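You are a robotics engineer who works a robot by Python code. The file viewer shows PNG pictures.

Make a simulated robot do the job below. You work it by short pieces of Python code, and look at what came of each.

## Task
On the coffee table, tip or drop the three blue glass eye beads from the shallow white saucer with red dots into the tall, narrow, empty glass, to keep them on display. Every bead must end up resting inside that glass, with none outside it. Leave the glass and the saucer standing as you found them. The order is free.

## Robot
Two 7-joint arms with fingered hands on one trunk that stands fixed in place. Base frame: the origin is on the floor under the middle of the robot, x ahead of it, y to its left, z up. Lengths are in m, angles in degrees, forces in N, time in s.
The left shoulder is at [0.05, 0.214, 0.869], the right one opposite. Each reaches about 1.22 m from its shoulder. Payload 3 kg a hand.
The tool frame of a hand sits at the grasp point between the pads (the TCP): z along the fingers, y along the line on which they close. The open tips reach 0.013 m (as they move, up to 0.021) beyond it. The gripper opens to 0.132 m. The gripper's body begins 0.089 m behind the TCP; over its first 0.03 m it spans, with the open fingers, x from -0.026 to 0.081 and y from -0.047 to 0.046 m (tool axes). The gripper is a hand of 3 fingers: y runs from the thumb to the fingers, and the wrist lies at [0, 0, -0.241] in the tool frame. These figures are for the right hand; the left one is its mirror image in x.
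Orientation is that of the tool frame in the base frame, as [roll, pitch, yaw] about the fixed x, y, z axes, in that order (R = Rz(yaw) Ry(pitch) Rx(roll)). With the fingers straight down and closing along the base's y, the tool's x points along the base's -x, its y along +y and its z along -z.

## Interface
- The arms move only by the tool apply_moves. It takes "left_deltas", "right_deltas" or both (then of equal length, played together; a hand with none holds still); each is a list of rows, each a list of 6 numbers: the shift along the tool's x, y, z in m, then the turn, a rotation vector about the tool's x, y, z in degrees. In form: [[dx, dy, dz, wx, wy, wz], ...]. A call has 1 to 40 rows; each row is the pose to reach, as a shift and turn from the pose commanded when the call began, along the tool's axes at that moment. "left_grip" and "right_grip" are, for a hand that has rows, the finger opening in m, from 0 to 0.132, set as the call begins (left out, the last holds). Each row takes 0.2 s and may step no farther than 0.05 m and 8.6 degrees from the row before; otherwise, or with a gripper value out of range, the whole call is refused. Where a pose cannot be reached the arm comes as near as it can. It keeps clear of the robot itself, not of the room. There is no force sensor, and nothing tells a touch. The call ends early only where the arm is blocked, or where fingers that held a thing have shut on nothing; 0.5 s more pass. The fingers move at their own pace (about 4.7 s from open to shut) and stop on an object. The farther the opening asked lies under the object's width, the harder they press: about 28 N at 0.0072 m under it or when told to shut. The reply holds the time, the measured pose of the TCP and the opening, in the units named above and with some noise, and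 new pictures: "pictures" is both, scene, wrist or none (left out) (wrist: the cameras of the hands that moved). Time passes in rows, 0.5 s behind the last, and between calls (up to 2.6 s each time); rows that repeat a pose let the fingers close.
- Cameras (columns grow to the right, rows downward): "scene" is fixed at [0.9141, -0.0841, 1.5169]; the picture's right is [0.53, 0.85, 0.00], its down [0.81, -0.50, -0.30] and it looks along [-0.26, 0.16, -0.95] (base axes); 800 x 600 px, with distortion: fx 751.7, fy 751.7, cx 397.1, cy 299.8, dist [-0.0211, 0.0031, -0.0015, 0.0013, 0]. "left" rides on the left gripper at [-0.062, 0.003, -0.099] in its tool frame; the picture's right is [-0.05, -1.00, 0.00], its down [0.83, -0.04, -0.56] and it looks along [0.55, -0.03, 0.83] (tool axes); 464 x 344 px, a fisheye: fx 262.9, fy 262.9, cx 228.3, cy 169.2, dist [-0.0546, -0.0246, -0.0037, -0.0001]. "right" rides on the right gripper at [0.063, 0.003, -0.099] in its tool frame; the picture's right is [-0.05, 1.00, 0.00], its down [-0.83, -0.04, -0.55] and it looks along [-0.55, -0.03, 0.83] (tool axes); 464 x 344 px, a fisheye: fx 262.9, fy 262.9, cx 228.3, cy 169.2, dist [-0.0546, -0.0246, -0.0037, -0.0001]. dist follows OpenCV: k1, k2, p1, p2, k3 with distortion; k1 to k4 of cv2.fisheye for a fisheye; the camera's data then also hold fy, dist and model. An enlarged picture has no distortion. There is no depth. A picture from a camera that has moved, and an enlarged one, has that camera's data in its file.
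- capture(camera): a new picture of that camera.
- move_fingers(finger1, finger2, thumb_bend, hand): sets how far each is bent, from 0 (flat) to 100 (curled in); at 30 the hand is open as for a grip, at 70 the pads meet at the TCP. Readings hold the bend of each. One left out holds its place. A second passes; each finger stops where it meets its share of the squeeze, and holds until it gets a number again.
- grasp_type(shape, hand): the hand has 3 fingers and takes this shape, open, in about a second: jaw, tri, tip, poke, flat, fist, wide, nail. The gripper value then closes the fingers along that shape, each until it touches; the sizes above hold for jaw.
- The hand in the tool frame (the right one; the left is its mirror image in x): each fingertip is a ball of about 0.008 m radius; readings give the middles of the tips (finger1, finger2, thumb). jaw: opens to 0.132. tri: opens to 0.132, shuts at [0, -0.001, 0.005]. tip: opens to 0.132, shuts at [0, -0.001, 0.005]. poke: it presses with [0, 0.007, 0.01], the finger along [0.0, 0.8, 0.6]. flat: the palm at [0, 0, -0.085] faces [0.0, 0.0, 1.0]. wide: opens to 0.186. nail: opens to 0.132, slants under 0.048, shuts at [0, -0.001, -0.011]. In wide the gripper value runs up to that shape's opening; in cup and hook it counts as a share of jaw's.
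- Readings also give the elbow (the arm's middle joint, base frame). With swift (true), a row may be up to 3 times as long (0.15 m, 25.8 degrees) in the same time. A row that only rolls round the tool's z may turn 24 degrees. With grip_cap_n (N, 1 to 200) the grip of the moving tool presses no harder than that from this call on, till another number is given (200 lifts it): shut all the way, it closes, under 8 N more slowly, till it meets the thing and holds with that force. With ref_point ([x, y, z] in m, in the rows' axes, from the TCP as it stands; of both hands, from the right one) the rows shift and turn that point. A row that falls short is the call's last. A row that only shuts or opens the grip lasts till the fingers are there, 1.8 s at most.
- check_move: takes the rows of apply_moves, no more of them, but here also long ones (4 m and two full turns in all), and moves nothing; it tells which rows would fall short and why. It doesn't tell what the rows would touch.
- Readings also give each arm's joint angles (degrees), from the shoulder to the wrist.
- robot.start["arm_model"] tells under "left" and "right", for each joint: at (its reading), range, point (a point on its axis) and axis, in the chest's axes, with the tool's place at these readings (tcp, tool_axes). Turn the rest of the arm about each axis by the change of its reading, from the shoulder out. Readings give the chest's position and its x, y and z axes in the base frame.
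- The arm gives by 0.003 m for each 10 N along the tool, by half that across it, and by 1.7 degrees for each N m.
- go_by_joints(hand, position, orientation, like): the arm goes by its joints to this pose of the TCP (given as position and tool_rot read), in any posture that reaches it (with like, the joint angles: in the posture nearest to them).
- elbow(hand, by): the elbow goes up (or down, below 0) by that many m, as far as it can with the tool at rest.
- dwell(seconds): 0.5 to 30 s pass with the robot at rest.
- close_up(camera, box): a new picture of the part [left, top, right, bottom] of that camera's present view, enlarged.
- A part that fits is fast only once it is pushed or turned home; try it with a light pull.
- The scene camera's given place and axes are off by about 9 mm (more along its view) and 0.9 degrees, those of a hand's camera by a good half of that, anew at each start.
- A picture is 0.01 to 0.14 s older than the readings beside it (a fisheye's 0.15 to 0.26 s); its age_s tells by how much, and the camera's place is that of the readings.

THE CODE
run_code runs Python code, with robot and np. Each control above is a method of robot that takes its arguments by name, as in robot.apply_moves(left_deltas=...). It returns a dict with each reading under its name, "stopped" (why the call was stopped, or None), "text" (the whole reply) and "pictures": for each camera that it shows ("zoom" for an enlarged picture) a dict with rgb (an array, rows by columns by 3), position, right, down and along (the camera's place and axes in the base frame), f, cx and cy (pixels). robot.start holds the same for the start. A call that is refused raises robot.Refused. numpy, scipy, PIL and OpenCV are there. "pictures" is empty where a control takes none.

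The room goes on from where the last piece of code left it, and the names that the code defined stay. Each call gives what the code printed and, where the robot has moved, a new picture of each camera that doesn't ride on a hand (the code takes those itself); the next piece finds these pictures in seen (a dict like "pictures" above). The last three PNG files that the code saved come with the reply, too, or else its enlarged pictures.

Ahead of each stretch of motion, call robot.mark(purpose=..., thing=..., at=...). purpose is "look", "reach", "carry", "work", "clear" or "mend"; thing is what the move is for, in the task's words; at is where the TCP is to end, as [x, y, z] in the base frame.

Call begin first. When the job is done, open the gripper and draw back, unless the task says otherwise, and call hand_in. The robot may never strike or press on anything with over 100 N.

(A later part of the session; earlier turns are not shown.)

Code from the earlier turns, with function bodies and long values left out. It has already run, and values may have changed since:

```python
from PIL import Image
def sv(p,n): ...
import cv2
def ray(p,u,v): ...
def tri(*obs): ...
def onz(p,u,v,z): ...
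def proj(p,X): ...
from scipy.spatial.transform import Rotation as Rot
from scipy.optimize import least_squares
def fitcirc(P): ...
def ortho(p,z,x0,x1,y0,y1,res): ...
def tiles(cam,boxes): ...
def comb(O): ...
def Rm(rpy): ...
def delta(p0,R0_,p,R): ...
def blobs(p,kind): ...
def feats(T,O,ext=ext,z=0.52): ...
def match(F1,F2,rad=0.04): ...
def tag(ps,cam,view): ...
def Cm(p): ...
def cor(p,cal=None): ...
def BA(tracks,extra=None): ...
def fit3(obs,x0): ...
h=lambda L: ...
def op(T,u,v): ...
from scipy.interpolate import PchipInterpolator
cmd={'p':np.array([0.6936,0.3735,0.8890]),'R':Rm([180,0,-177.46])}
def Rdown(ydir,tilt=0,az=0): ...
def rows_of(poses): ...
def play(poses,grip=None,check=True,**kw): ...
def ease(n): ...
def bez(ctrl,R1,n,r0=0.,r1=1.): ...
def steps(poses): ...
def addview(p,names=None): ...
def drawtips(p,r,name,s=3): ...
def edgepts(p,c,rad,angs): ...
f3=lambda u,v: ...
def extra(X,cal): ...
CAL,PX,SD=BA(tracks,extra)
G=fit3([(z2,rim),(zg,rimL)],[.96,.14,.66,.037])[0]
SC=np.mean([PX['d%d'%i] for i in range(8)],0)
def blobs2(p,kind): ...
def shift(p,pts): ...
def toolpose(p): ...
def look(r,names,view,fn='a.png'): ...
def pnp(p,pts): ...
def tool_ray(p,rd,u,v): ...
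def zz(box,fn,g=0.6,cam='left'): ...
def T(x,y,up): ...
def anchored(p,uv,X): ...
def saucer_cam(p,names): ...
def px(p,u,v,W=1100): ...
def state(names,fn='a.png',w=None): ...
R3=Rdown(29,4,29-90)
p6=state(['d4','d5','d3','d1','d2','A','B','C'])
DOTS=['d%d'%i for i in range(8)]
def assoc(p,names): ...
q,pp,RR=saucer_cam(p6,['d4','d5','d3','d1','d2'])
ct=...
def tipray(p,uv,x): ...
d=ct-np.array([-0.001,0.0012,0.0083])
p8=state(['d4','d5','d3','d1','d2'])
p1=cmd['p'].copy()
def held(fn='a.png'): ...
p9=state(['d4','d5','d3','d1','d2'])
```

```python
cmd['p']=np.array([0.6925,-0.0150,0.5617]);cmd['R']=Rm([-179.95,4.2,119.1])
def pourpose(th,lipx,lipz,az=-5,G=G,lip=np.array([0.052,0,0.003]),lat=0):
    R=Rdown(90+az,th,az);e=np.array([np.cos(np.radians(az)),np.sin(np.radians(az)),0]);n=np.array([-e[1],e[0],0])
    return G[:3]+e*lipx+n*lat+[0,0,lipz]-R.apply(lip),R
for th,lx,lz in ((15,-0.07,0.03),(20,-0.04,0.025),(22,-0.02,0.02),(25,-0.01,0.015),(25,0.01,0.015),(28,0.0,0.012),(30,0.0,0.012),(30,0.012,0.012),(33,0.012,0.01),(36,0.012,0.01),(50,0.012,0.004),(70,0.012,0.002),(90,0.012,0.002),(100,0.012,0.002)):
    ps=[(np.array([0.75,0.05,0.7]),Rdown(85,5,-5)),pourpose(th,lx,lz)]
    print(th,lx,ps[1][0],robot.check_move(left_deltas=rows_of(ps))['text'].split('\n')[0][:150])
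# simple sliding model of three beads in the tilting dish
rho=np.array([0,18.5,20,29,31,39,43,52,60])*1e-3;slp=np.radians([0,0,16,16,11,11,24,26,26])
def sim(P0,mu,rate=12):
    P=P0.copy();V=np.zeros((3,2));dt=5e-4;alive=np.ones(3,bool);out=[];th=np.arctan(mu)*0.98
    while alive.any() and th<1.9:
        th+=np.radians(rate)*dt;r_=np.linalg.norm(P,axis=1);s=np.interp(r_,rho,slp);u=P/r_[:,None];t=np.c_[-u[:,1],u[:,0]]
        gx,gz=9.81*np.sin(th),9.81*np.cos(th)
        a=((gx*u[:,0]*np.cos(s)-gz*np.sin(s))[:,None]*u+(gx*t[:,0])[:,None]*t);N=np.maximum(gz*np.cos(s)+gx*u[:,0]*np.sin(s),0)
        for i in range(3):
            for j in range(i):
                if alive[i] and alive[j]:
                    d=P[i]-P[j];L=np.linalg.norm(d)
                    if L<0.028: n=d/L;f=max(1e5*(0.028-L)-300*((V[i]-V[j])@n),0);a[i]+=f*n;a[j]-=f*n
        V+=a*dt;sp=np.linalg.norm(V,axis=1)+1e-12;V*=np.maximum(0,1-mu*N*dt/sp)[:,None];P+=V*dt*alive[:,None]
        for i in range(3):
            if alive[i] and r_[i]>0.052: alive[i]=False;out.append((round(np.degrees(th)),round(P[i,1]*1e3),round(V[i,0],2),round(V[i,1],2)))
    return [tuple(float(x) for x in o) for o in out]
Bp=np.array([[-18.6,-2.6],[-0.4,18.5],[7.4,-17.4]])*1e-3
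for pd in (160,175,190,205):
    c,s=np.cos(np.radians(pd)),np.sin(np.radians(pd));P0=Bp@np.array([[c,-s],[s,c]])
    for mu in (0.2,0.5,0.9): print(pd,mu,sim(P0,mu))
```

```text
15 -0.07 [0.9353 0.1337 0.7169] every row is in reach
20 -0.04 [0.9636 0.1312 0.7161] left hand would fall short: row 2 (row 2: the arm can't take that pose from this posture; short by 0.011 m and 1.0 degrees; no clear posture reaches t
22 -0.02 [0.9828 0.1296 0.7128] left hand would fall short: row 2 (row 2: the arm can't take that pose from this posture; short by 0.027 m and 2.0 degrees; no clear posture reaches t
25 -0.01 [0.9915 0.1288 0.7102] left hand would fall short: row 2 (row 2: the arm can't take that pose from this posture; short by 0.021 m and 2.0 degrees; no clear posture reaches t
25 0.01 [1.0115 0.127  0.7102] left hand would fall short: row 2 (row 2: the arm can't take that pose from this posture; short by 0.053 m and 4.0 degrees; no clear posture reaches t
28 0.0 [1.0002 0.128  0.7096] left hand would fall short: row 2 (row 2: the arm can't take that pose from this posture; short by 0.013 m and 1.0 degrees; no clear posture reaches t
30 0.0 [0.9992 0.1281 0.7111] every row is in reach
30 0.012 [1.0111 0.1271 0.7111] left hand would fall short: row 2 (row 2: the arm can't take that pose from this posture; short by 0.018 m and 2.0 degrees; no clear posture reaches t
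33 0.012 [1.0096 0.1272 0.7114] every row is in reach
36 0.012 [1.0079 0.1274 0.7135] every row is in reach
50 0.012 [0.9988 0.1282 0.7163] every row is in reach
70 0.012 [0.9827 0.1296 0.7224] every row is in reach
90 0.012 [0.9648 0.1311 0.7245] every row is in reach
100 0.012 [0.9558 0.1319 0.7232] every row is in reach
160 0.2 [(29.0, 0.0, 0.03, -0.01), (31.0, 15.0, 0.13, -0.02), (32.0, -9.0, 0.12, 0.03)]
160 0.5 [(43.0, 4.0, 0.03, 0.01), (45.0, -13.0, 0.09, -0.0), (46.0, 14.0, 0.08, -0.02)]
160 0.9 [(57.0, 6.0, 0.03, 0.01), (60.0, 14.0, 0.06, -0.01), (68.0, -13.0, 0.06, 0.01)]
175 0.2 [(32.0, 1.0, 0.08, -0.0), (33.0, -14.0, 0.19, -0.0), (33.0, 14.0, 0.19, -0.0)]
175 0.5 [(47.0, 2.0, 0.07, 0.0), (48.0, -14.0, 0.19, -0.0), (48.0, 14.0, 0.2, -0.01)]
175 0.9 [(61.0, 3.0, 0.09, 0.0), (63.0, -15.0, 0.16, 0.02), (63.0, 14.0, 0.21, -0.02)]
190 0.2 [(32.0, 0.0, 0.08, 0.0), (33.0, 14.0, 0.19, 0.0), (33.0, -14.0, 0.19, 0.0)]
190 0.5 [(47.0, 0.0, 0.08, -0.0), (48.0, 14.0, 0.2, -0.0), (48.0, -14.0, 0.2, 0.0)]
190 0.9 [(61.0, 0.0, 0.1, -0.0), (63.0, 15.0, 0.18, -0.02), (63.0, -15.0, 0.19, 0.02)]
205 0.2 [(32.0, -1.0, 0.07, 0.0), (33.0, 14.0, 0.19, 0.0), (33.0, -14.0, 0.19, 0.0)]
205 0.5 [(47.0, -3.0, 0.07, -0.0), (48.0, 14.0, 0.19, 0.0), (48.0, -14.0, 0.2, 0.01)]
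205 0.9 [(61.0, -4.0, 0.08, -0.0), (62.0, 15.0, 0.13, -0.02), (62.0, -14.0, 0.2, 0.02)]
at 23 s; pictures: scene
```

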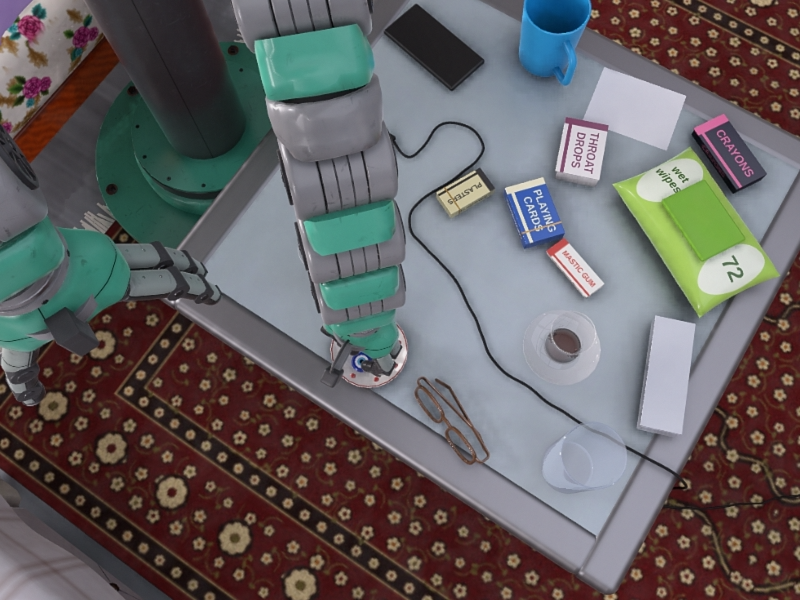

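```python
robot.mark(purpose='reach',thing='shallow white saucer with red dots',at=[0.688,-0.002,0.537])
R4=Rdown(90,5,0)
ps=bez([[0.691,-0.012,0.585],[0.688,-0.003,0.58],[0.6875,-0.003,0.556]],R4,14,0.05,0.9);print(steps(ps))
r=play(ps,grip=0.119,grip_cap_n=200)
pw=robot.capture(camera='left')['pictures']['left'];tag([pw],'left','x');Image.fromarray(pw['rgb']).resize((1392,1032),Image.LANCZOS).save('b.png')
p10=state(DOTS)
```

```text
(np.float64(0.004456962162416267), np.float64(7.972634235889982))
t 27.8 stopped None pos [0.6877, -0.0029, 0.5567] cmd [ 0.6875 -0.003   0.556 ] rot [-179.9, 5.0, -179.7] w 0.1198 
 tips [[-0.012, 0.0673, 0.0065], [0.0124, 0.0676, 0.0053], [0.0001, -0.0692, 0.0042]] bend [34.0, 34.0, 34.0] q [-10.2, 25.3, -7.9, 16.7, 3.3, 10.7, 113.2]
['d0', 'd1', 'd2', 'd3', 'd4', 'd5', 'd6', 'd7'] hand in saucer frame [0.6894 0.0031 0.5544] [-179.4715    5.1011  178.0717] picture pose [ 0.6875 -0.0026  0.5547] cmd [ 0.6875 -0.003   0.556 ]
  bead [ 0.6716 -0.0001  0.53  ] tool [ 0.0201 -0.0035  0.0266] 746.0
  bead [0.6898 0.021  0.53  ] tool [0.0027 0.0181 0.0279] 924.5
  bead [ 0.6977 -0.0148  0.53  ] tool [-0.0063 -0.0174  0.0291] 1002.5
at 28 s; pictures: scene, b.png, a.png
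```

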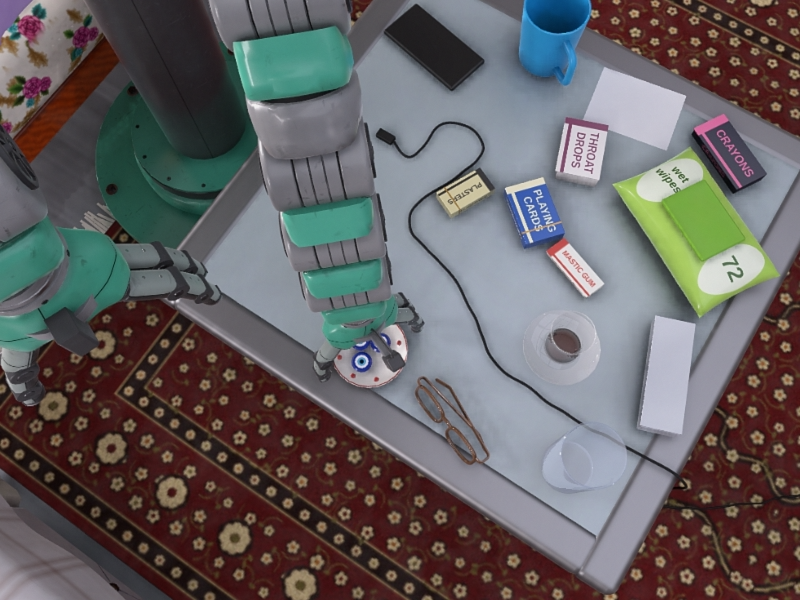

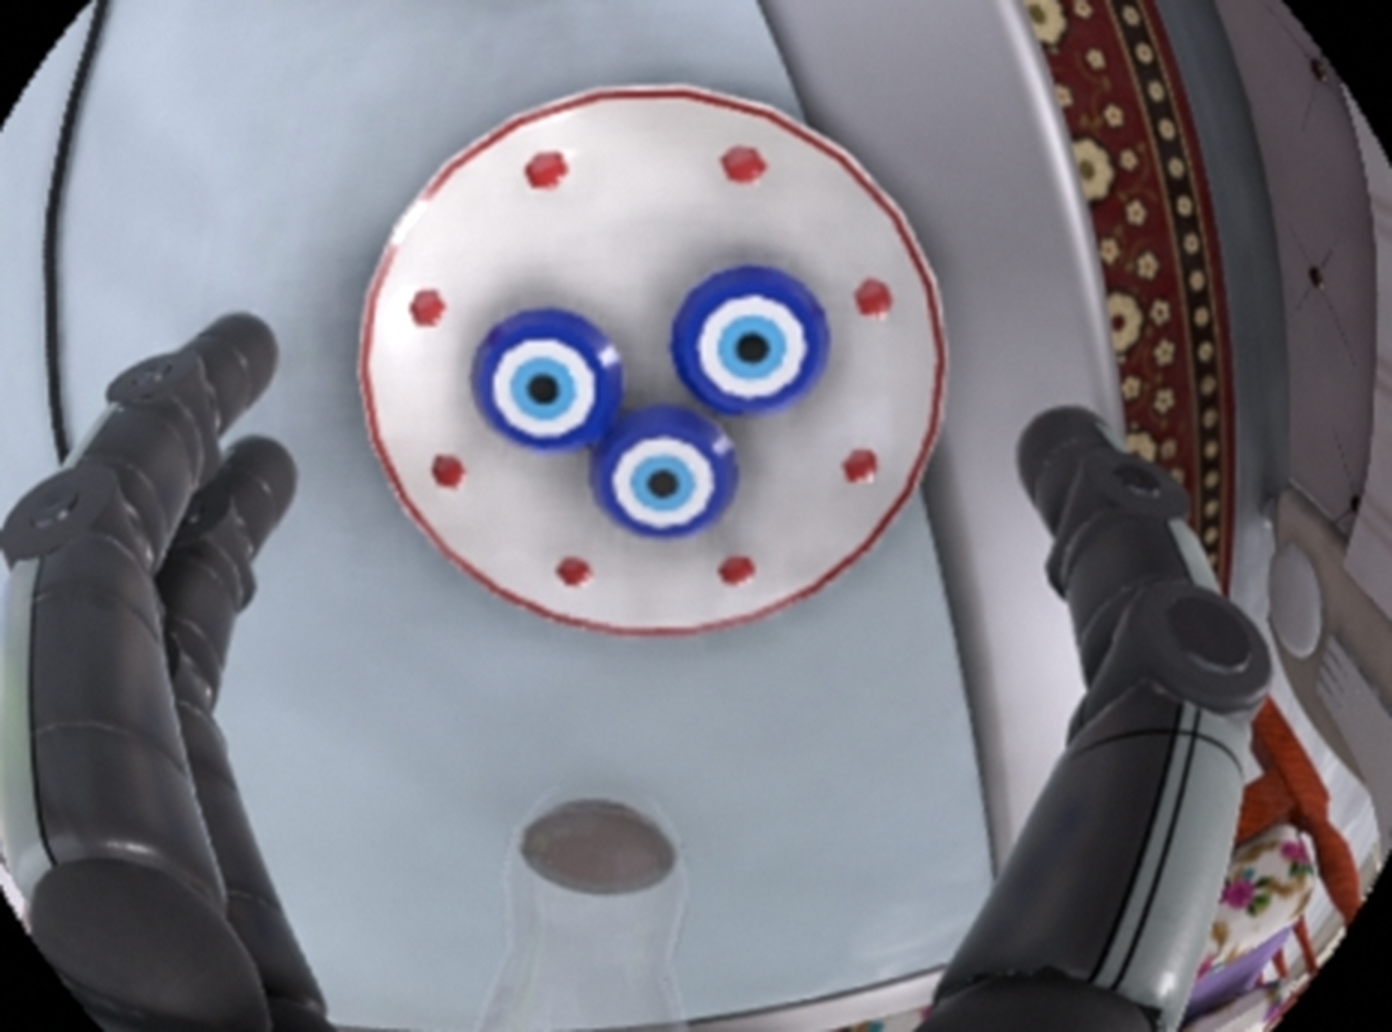

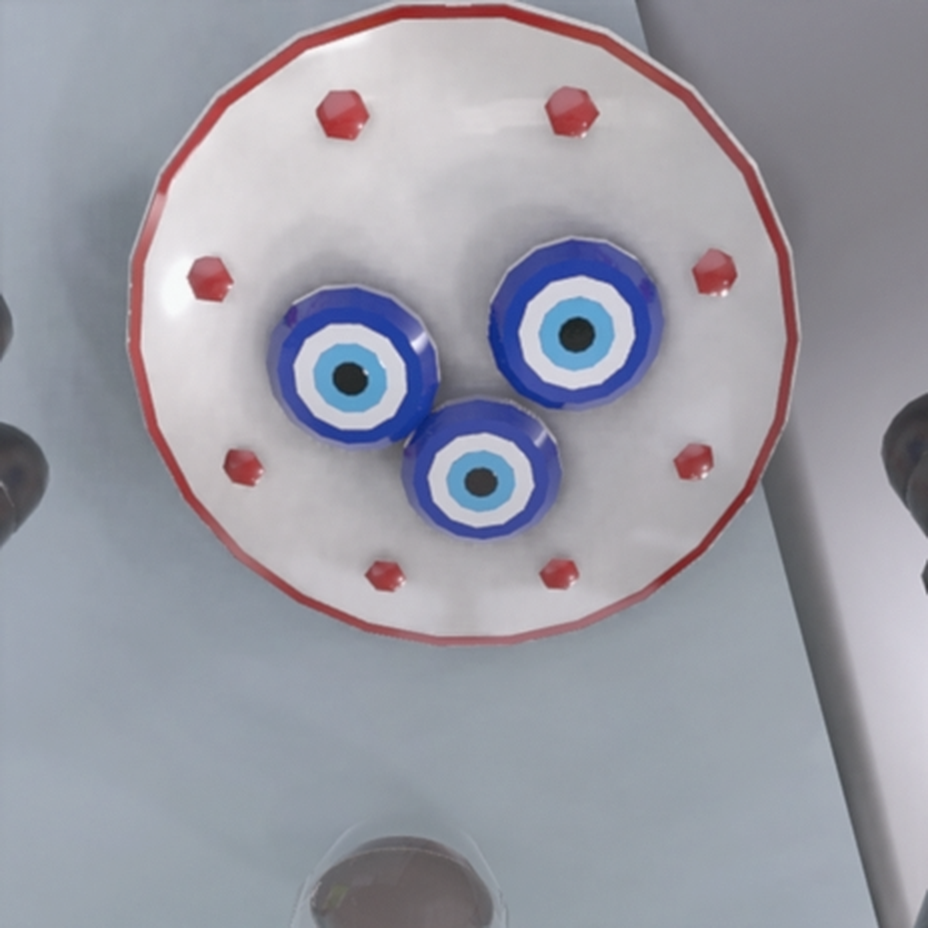

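```python
pg=cmd['p']+[0.0003,-0.0007,-0.0186]
r=play(bez([pg],R4,5))
r=play([(pg,R4)],grip=0.085,grip_cap_n=12)
p11=state(DOTS)
pw=robot.capture(camera='left')['pictures']['left'];tag([pw],'left','x');Image.fromarray(pw['rgb']).resize((1392,1032),Image.LANCZOS).save('b.png')
zr11=zz([280,25,355,95],'c.png',g=0.8,cam='right')
```

```text
t 29.3 stopped None pos [0.6878, -0.0023, 0.536] cmd [ 0.6878 -0.0037  0.5374] rot [-179.9, 5.0, -179.8] w 0.1198 
 tips [[-0.012, 0.0673, 0.0065], [0.0124, 0.0676, 0.0053], [0.0001, -0.0692, 0.0042]] bend [34.0, 34.0, 34.0] q [-9.9, 26.1, -8.0, 16.3, 2.0, 10.5, 114.2]
t 30.8 stopped None pos [0.6878, -0.0023, 0.5356] cmd [ 0.6878 -0.0037  0.5374] rot [-179.9, 5.0, -179.8] w 0.0893 
 tips [[-0.0118, 0.0522, 0.0055], [0.0119, 0.0513, 0.005], [0.0005, -0.0581, 0.0039]] bend [43.0, 44.0, 42.0] q [-9.9, 26.1, -8.0, 16.3, 2.0, 10.5, 114.2]
Traceback (most recent call last):
  File "code30", line 5, in <module>
    p11=state(DOTS)
  File "code23", line 8, in state
    q,pp,RR=saucer_cam(p,names);print(list(assoc(p,names)),'hand in saucer frame',pp,RR.as_euler('xyz',degrees=True),'picture pose',toolpose(p)[0],'cmd',cmd['p'])
            ~~~~~~~~~~^^^^^^^^^
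  File "code22", line 5, in saucer_cam
    x,e=pnp(p,assoc(p,names));q=cor(p);Ri=Rot.from_rotvec(x[3:]).inv()
        ~~~^^^^^^^^^^^^^^^^^^
  File "code17", line 3, in pnp
    q=cor(p);N=list(pts);P=np.array([PX[n] for n in N])-SC
                           ~~~~~~~~~~~~~~~~~~~~~~~~~~~~^~~
ValueError: operands could not be broadcast together with shapes (0,) (3,)
at 31 s; pictures: scene, a.png
```

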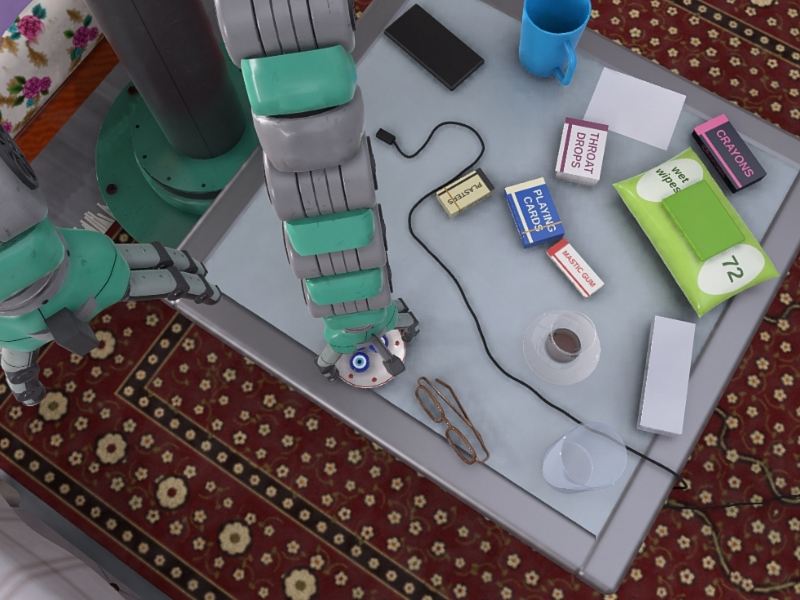

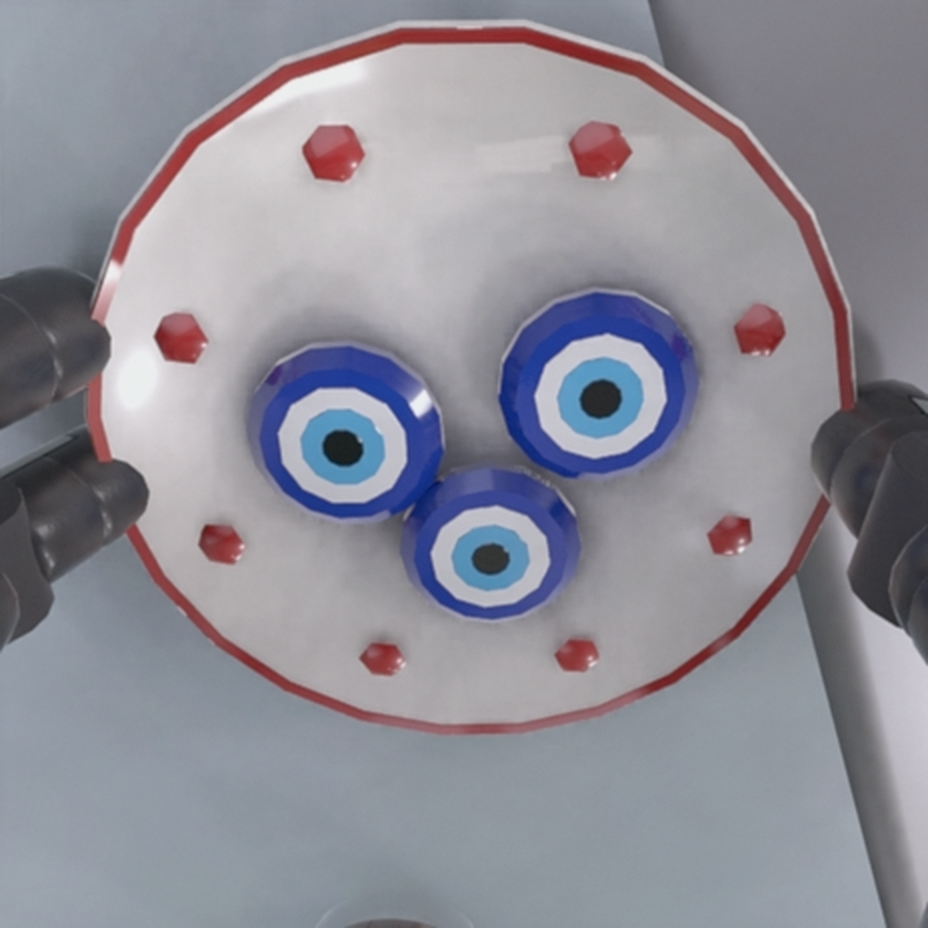

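```python
DP=np.array([PX[n] for n in DOTS])-SC
def toolcam(p):
    q=cor(p);p_,R_=toolpose(p);Ri=R_.inv()
    q.update(position=Ri.apply(q['position']-p_),right=Ri.apply(q['right']),down=Ri.apply(q['down']),along=Ri.apply(q['along']));return q
SH={'t':np.array([0,0,0.006]),'R':R4.inv()}
def inhand(fn='a.png',box=[70,35,370,290]):
    p=robot.close_up(camera='left',box=box)['pictures']['zoom'];tag([p],'left','x')
    Image.fromarray((255*(p['rgb']/255.)**0.9).astype('uint8')).resize((928,928),Image.LANCZOS).save(fn)
    q=toolcam(p);bl=np.array(blobs2(p,'red'))[:,:2];uv=proj(q,SH['R'].apply(DP)+SH['t'])
    D=np.linalg.norm(uv[:,None]-bl[None],axis=2);ok=D.min(1)<25;m=bl[D.argmin(1)][ok]
    s=least_squares(lambda x:(proj(q,(Rot.from_rotvec(x[3:])*SH['R']).apply(DP[ok])+SH['t']+x[:3])-m).ravel(),np.zeros(6))
    SH['t']=SH['t']+s.x[:3];SH['R']=Rot.from_rotvec(s.x[3:])*SH['R'];n=SH['R'].apply([0,0,1])
    print('saucer in tool',SH['t'],'normal',n,'dots',ok.sum(),'err',np.abs(s.fun).max().round(2),'change',s.x[:3],np.degrees(s.x[3:]),'normal in base',toolpose(p)[1].apply(n))
    for b in blobs2(p,'cyan'):
        o,d=ray(q,*b[:2]);X=o+d*((SH['t']+0.0005*n-o)@n)/(d@n);print('  bead (tool, from saucer centre)',X-SH['t'])
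    return p
p11=inhand()
robot.mark(purpose='carry',thing='saucer with the three beads',at=[0.93,0.13,0.72])
r=play([(pg+[0,0,z],R4) for z in (0.002,0.007,0.014,0.02)],grip=0.08)
p12=inhand()
zr11=zz([280,25,355,95],'c.png',g=0.8,cam='right')
```

```text
saucer in tool [ 0.0022 -0.0023  0.0047] normal [-0.0837 -0.0247 -0.9962] dots 8 err 0.47 change [ 0.0022 -0.0023 -0.0013] [-1.5576 -0.2188 -1.6281] normal in base [-0.003  -0.0213  0.9998]
  bead (tool, from saucer centre) [ 0.0185 -0.0032 -0.002 ]
  bead (tool, from saucer centre) [ 0.001   0.0183 -0.001 ]
  bead (tool, from saucer centre) [-0.0079 -0.017   0.0006]
t 31.9 stopped None pos [0.6886, -0.0031, 0.5561] cmd [ 0.6878 -0.0037  0.5574] rot [-179.9, 5.1, -179.8] w 0.0886 
 tips [[-0.0118, 0.0522, 0.0055], [0.0119, 0.0513, 0.005], [0.0005, -0.0581, 0.0039]] bend [43.0, 44.0, 42.0] q [-10.3, 25.2, -7.9, 16.8, 3.3, 10.6, 113.1]
saucer in tool [ 0.0023 -0.0024  0.0044] normal [-0.0814 -0.0228 -0.9964] dots 8 err 0.4 change [ 0.0001 -0.0001 -0.0003] [ 0.1145 -0.1315  0.0766] normal in base [-0.0073 -0.0198  0.9998]
  bead (tool, from saucer centre) [ 0.0186 -0.0032 -0.0019]
  bead (tool, from saucer centre) [ 0.001   0.0183 -0.001 ]
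  bead (tool, from saucer centre) [-0.0079 -0.0171  0.0005]
at 32 s; pictures: scene, a.png, c.png
```

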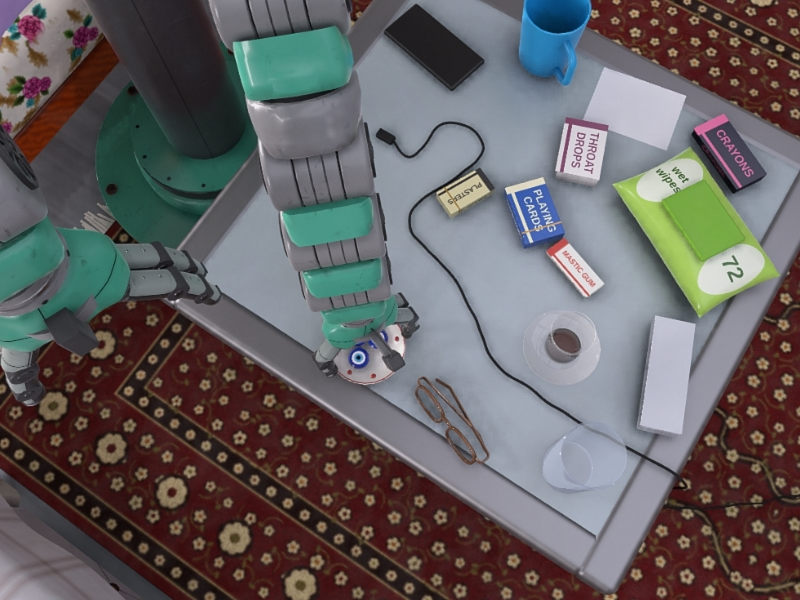

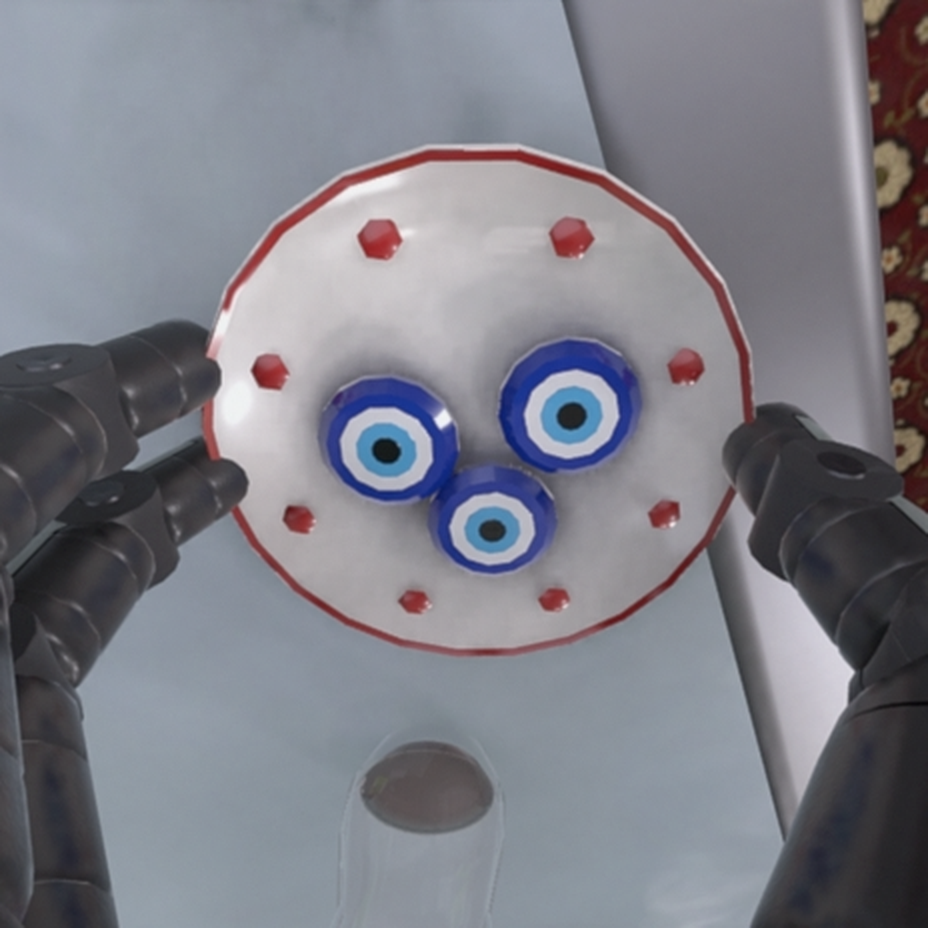

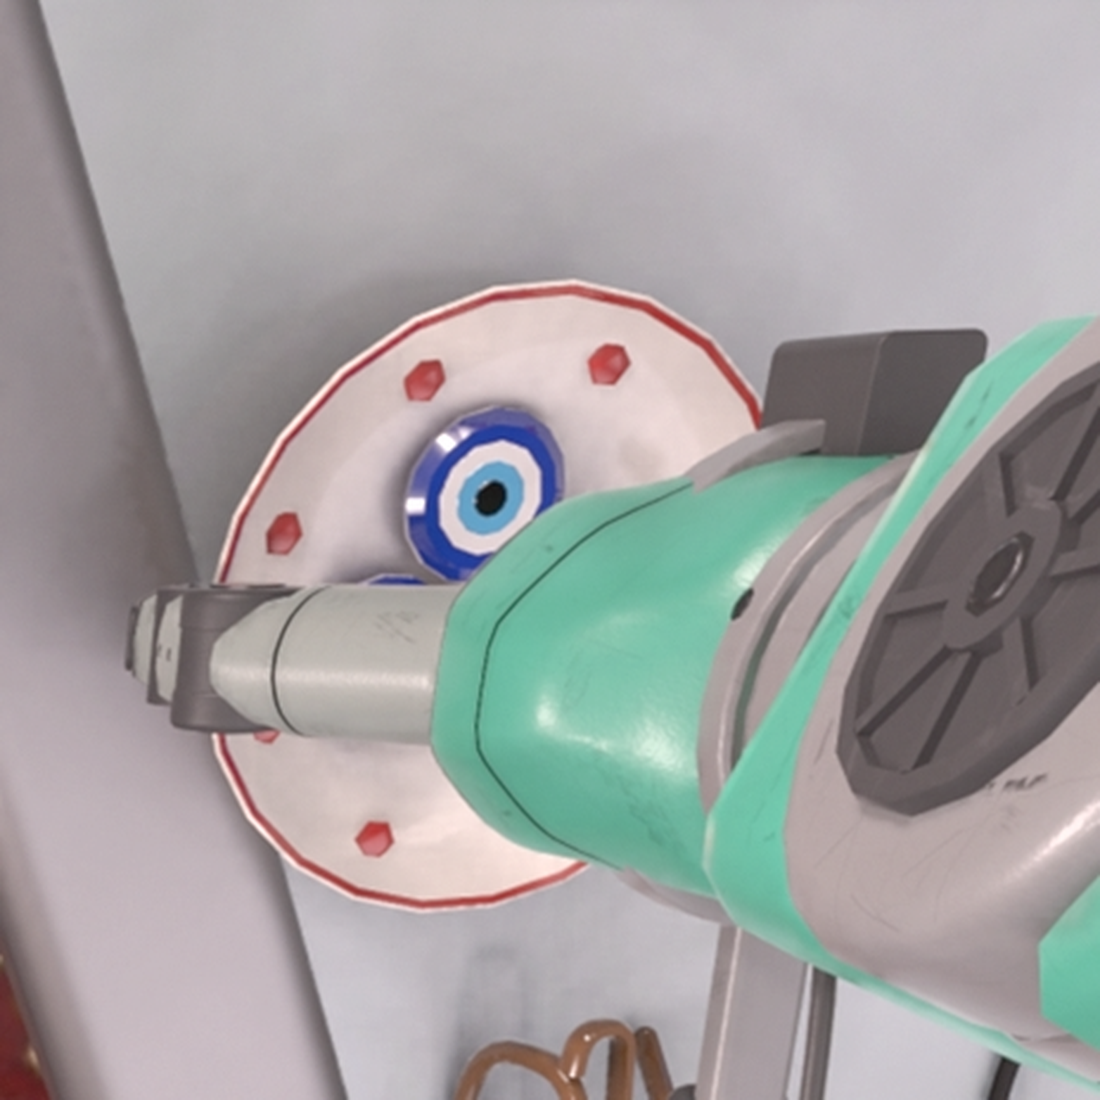

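```python
LIP=np.array([0.052,-0.0024,-0.003])
pe,Re=pourpose(26,-0.02,0.026,lip=LIP);print(pe)
ps=bez([[0.70,0.005,0.70],[0.80,0.10,0.735],pe],Re,24)
# lean only as late as reach asks
Ry=Rdown(85,5,-5);ps2=[]
for p,_ in ps:
    f=np.clip((p[0]-0.69)/0.15,0,1);g=np.clip((p[0]-0.80)/(pe[0]-0.80),0,1)
    ps2.append((p,Rdown(90-5*f,5+21*g**1.4,-5*f)))
print(steps(ps2));print(np.array([p for p,_ in ps2])[::2])
r=play(ps2)
if r:
    p13=inhand()
    zg2=zz([130,190,330,344],'b.png',g=1)
    zs13=zz([500,370,720,560],'c.png',g=1,cam='scene')
```

```text
[0.984  0.1319 0.7166]
(np.float64(0.026951204533429935), np.float64(2.6210038565197626))
[[ 0.688  -0.0036  0.5592]
 [ 0.6895 -0.0024  0.573 ]
 [ 0.6946  0.0018  0.5991]
 [ 0.7071  0.0118  0.6336]
 [ 0.7316  0.03    0.6688]
 [ 0.7687  0.0538  0.696 ]
 [ 0.814   0.0779  0.7123]
 [ 0.8614  0.0983  0.7195]
 [ 0.9055  0.1134  0.7211]
 [ 0.9423  0.1233  0.7199]
 [ 0.9686  0.129   0.7181]
 [ 0.9822  0.1316  0.7168]]
t 37.3 stopped None pos [0.9843, 0.1306, 0.7183] cmd [0.984  0.1319 0.7166] rot [180.0, 25.9, 174.8] w 0.0885 
 tips [[-0.0118, 0.0522, 0.0055], [0.0119, 0.0513, 0.005], [0.0005, -0.0581, 0.0039]] bend [43.0, 44.0, 42.0] q [-5.6, 33.4, 0.4, -3.8, 0.3, 23.0, 89.6]
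saucer in tool [ 0.0023 -0.0023  0.0045] normal [-0.0909 -0.0244 -0.9956] dots 8 err 0.39 change [0.0001 0.     0.0001] [-0.086   0.5522  0.0818] normal in base [-0.3549  0.009   0.9349]
  bead (tool, from saucer centre) [ 0.0185 -0.0034 -0.0021]
  bead (tool, from saucer centre) [ 0.0012  0.0182 -0.0011]
  bead (tool, from saucer centre) [-0.0049 -0.0177  0.0004]
at 37 s; pictures: scene, a.png, b.png, c.png
```

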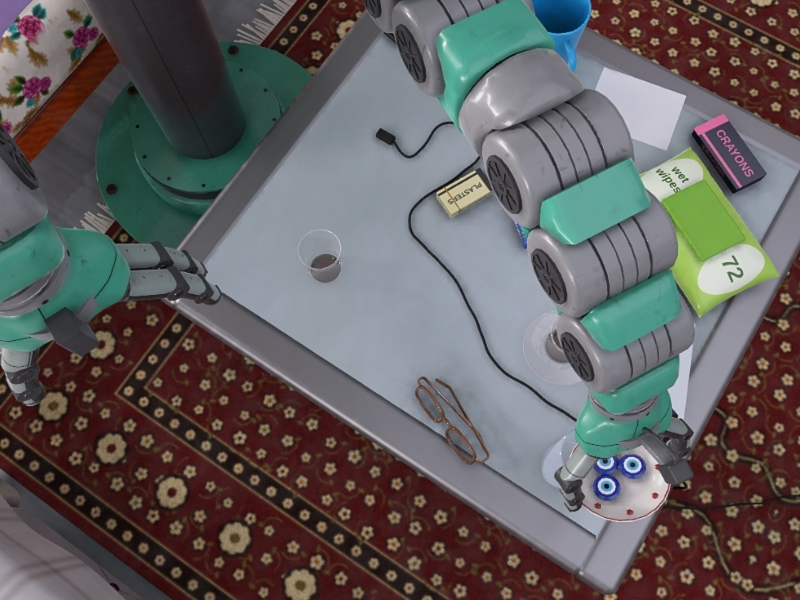

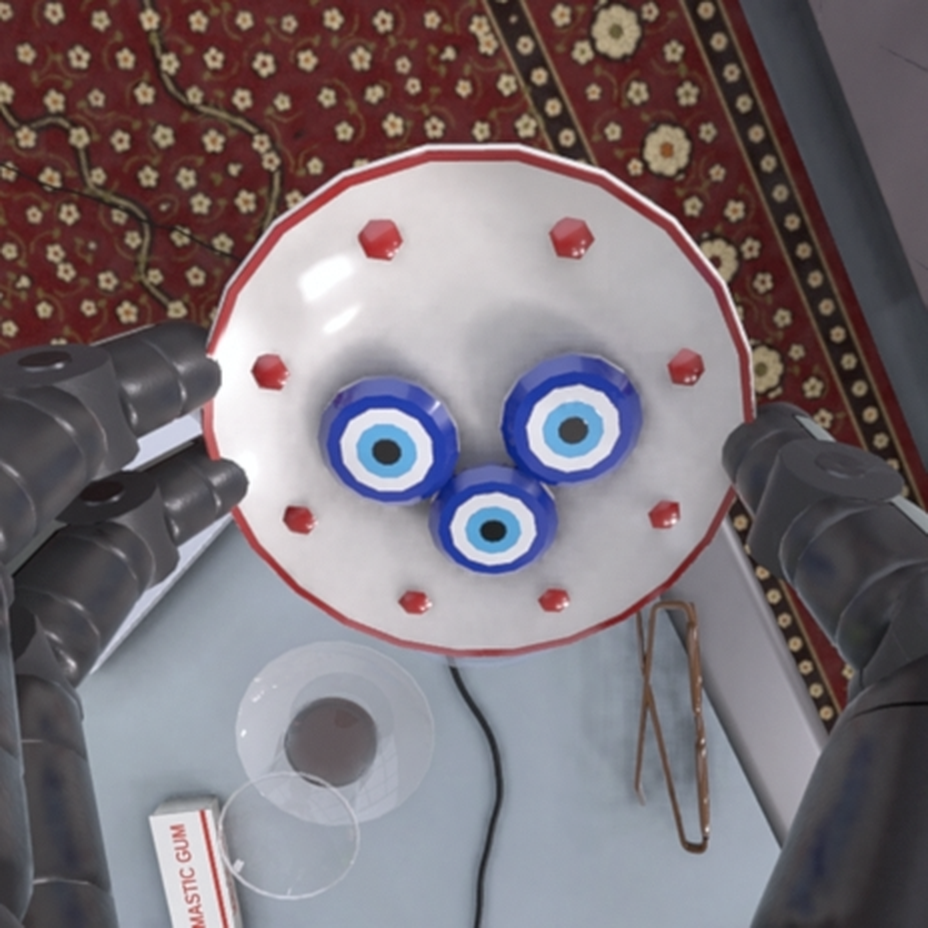

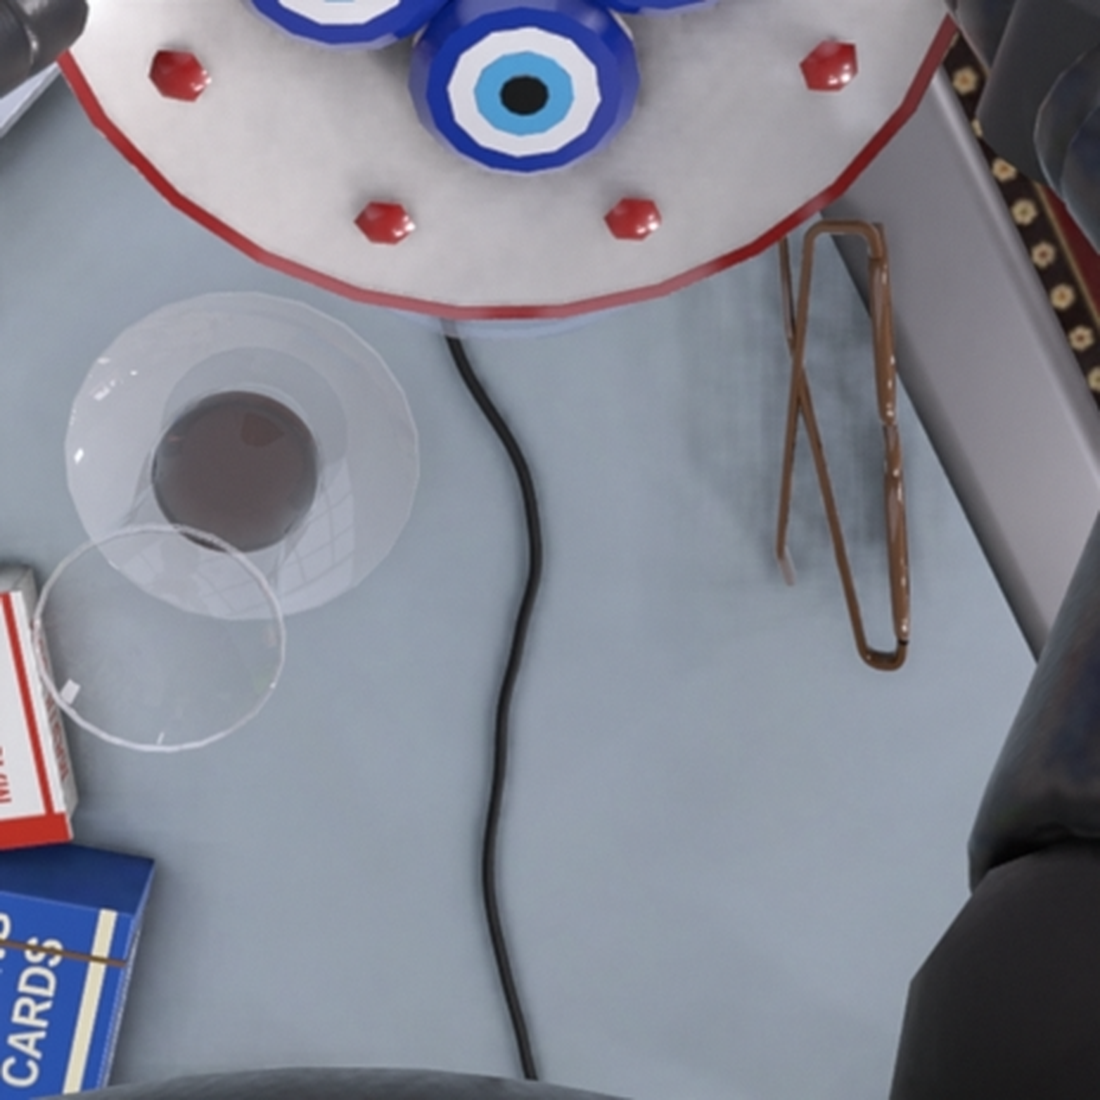

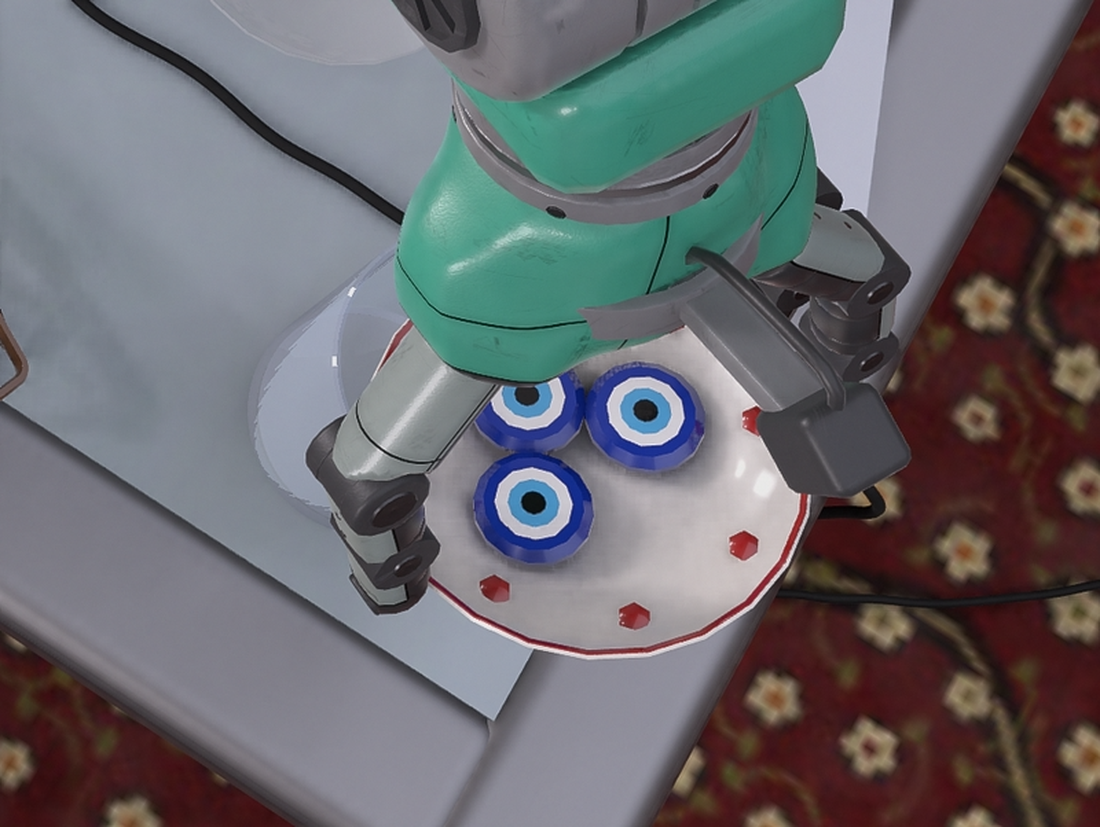

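```python
p_,R_=toolpose(p13);print(p_)
for b,uv in (([0.0012,0.0182,-0.0011],(646,410)),([-0.0049,-0.0177,0.0004],(533,502)),([0.0185,-0.0034,-0.0021],(526,395))):
    X=p_+R_.apply(SH['t']+b);print(X,onz(cor(zs13),*px(zs13,*uv),X[2])-X)
th=np.linspace(0,2*np.pi,120)
def ring(c,r_): return np.array(c)+r_*np.c_[np.cos(th),np.sin(th),0*th]
def ov(p,fn,G=G,gain=2.5):
    im=p['rgb'].astype(float);im=np.clip((im-np.median(im,(0,1)))*gain+150,0,255).astype('uint8');s=1100/im.shape[1]
    im=cv2.resize(im,None,fx=s,fy=s,interpolation=cv2.INTER_CUBIC)
    for u,v in proj(cor(p),ring(G[:3],G[3])): cv2.circle(im,(int((u+.5)*s),int((v+.5)*s)),1,(0,255,0),-1)
    Image.fromarray(im).save(fn)
zg3=zz([170,205,270,275],'a.png');ov(zg3,'a.png')
zr13=zz([310,130,400,220],'b.png',cam='right',g=1)
```

```text
[0.984  0.1317 0.7168]
[0.9838 0.1477 0.7122] [-0.0001  0.0014  0.    ]
[0.9866 0.1114 0.7135] [-0.0003  0.0012  0.    ]
[0.9659 0.1277 0.7055] [-0.0002  0.0009  0.    ]
at 37 s; pictures: a.png, b.png
```

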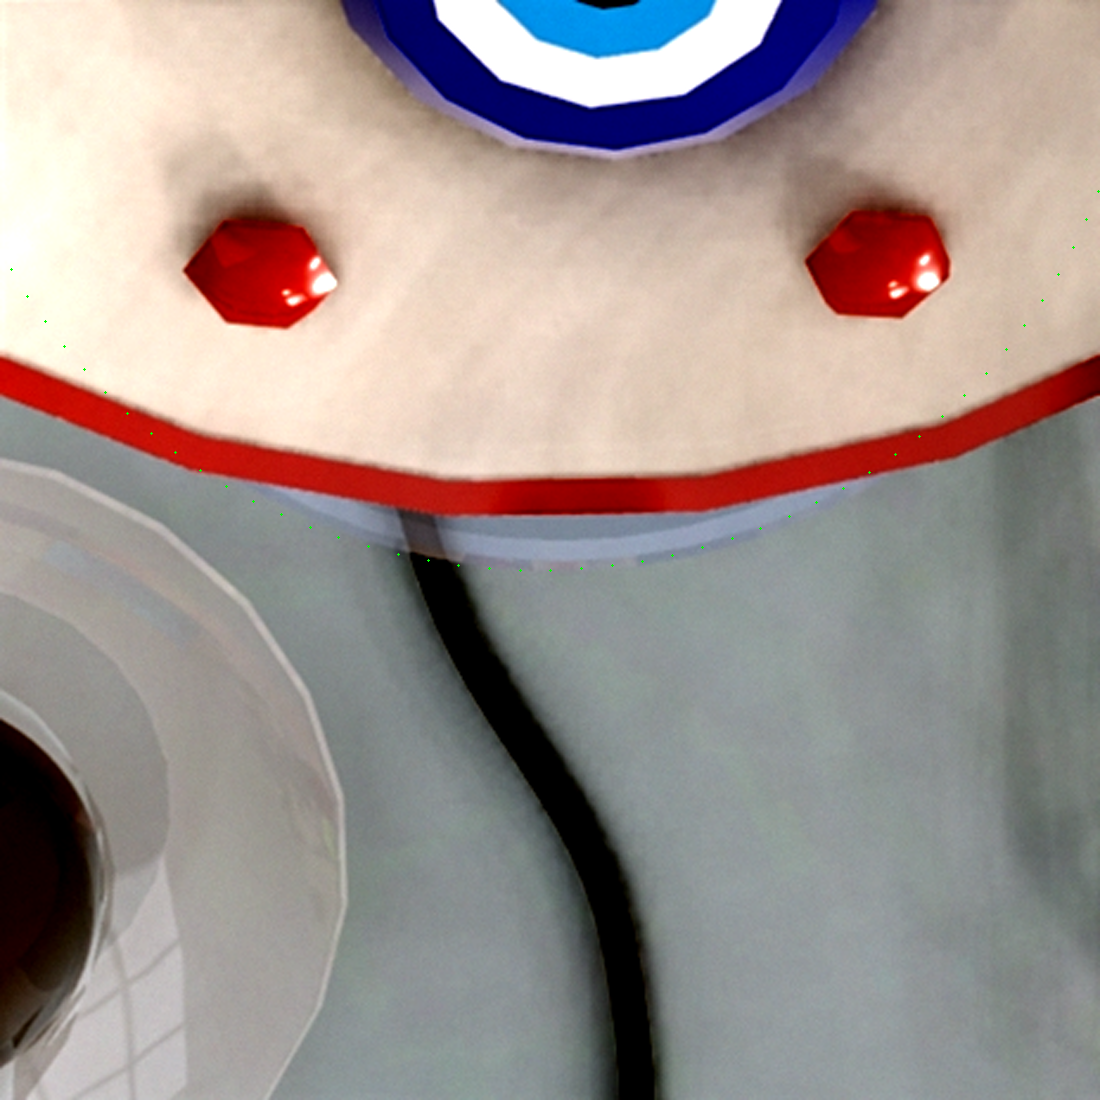

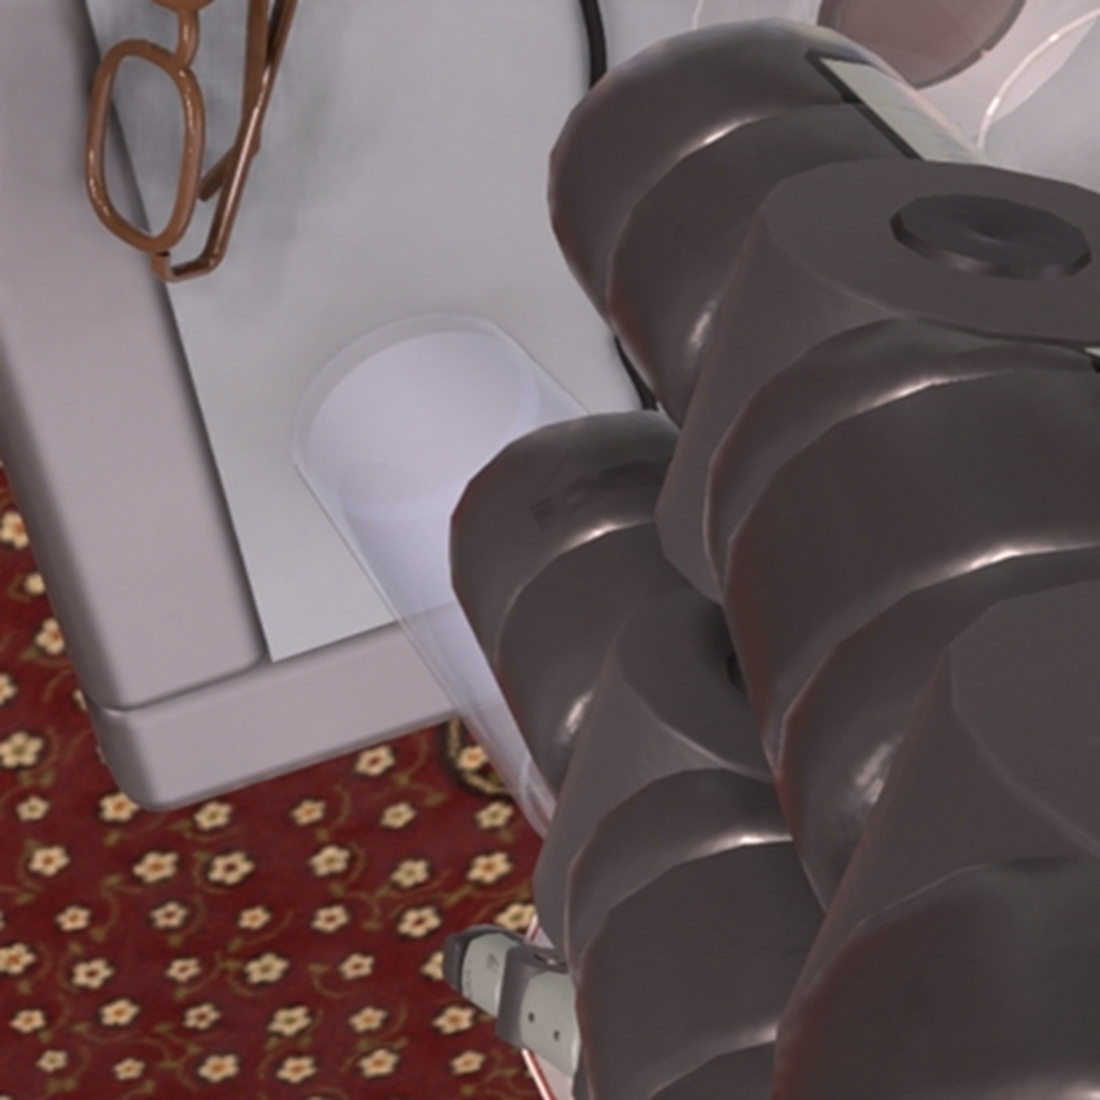

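```python
G2=G+[0,-0.001,0,0]
SPts=np.vstack([ring([0,0,z],r_) for z,r_ in [(0.0034,0.0525),(0.001,0.052)]+[(z,0.047) for z in (0,-0.003,-0.006)]+[(-0.0095,r_) for r_ in np.arange(0.002,0.0475,0.003)]])
def clear(p,R):
    X=p+R.apply(SH['R'].apply(SPts)+SH['t'])-G2[:3];rr_=np.hypot(X[:,0],X[:,1])
    return np.min(np.hypot(rr_-0.036,np.maximum(X[:,2],0)))
TH=[26,30,34,40,50,60,75,90,105]
fx=PchipInterpolator(TH,[-0.02,-0.004,0.005,0.008,0.009,0.011,0.013,0.013,0.013]);fz=PchipInterpolator(TH,[0.026,0.019,0.013,0.008,0.005,0.002,0.001,0.001,0.001])
def PP(t): return pourpose(t,float(fx(t)),float(fz(t)),G=G2,lip=LIP)
print([(t,round(clear(*PP(t))*1e3,1)) for t in TH])
ts=[26.6,27.8,29.2,30.8,32.5,34.2]+list(np.arange(36,66.1,2))
ps=[PP(t) for t in ts];print(steps(ps))
if min(clear(*x) for x in ps)>0.004:
    robot.mark(purpose='work',thing='tip the beads from the saucer into the tall glass',at=[float(v) for v in ps[-1][0]])
    r=play(ps)
    if r:
        p14=inhand()
        zs14=zz([500,370,720,560],'c.png',g=1,cam='scene')
```

```text
[(26, np.float64(19.6)), (30, np.float64(13.2)), (34, np.float64(7.4)), (40, np.float64(3.5)), (50, np.float64(3.0)), (60, np.float64(2.3)), (75, np.float64(4.1)), (90, np.float64(7.7)), (105, np.float64(8.6))]
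(np.float64(0.005006205213706995), np.float64(2.0000000000000115))
at 37 s; pictures: none, as the robot has not moved
```

```python
fz=PchipInterpolator(TH,[0.026,0.019,0.014,0.0105,0.0075,0.0055,0.003,0.001,0.001])
print([(t,float(round(clear(*PP(t))*1e3,1))) for t in TH])
ps=[PP(t) for t in ts]
assert min(clear(*x) for x in ps)>0.004
robot.mark(purpose='work',thing='tip the beads from the saucer into the tall glass',at=[float(v) for v in ps[-1][0]])
r=play(ps)
if r:
    zs14=zz([500,370,720,560],'c.png',g=1,cam='scene')
    p14=inhand()
```

```text
[(26, 19.6), (30, 13.2), (34, 8.3), (40, 6.0), (50, 5.3), (60, 5.3), (75, 5.9), (90, 7.7), (105, 8.6)]
t 42.1 stopped None pos [0.9914, 0.1307, 0.7218] cmd [0.9918 0.1302 0.7213] rot [179.6, 66.0, 174.5] w 0.0885 
 tips [[-0.0118, 0.0522, 0.0055], [0.0119, 0.0513, 0.005], [0.0005, -0.0581, 0.0039]] bend [43.0, 44.0, 42.0] q [-3.6, 26.5, -1.3, 16.1, 1.4, -9.9, 89.4]
saucer in tool [ 0.0025 -0.0022  0.0045] normal [-0.0953 -0.0176 -0.9953] dots 7 err 0.49 change [ 0.0002  0.0001 -0.    ] [ 0.383   0.2455 -0.115 ] normal in base [-0.8684  0.0594  0.4923]
  bead (tool, from saucer centre) [ 0.0185 -0.0035 -0.0022]
  bead (tool, from saucer centre) [ 0.0011  0.0181 -0.0009]
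  bead (tool, from saucer centre) [-0.0049 -0.018   0.0003]
at 42 s; pictures: scene, c.png, a.png
```

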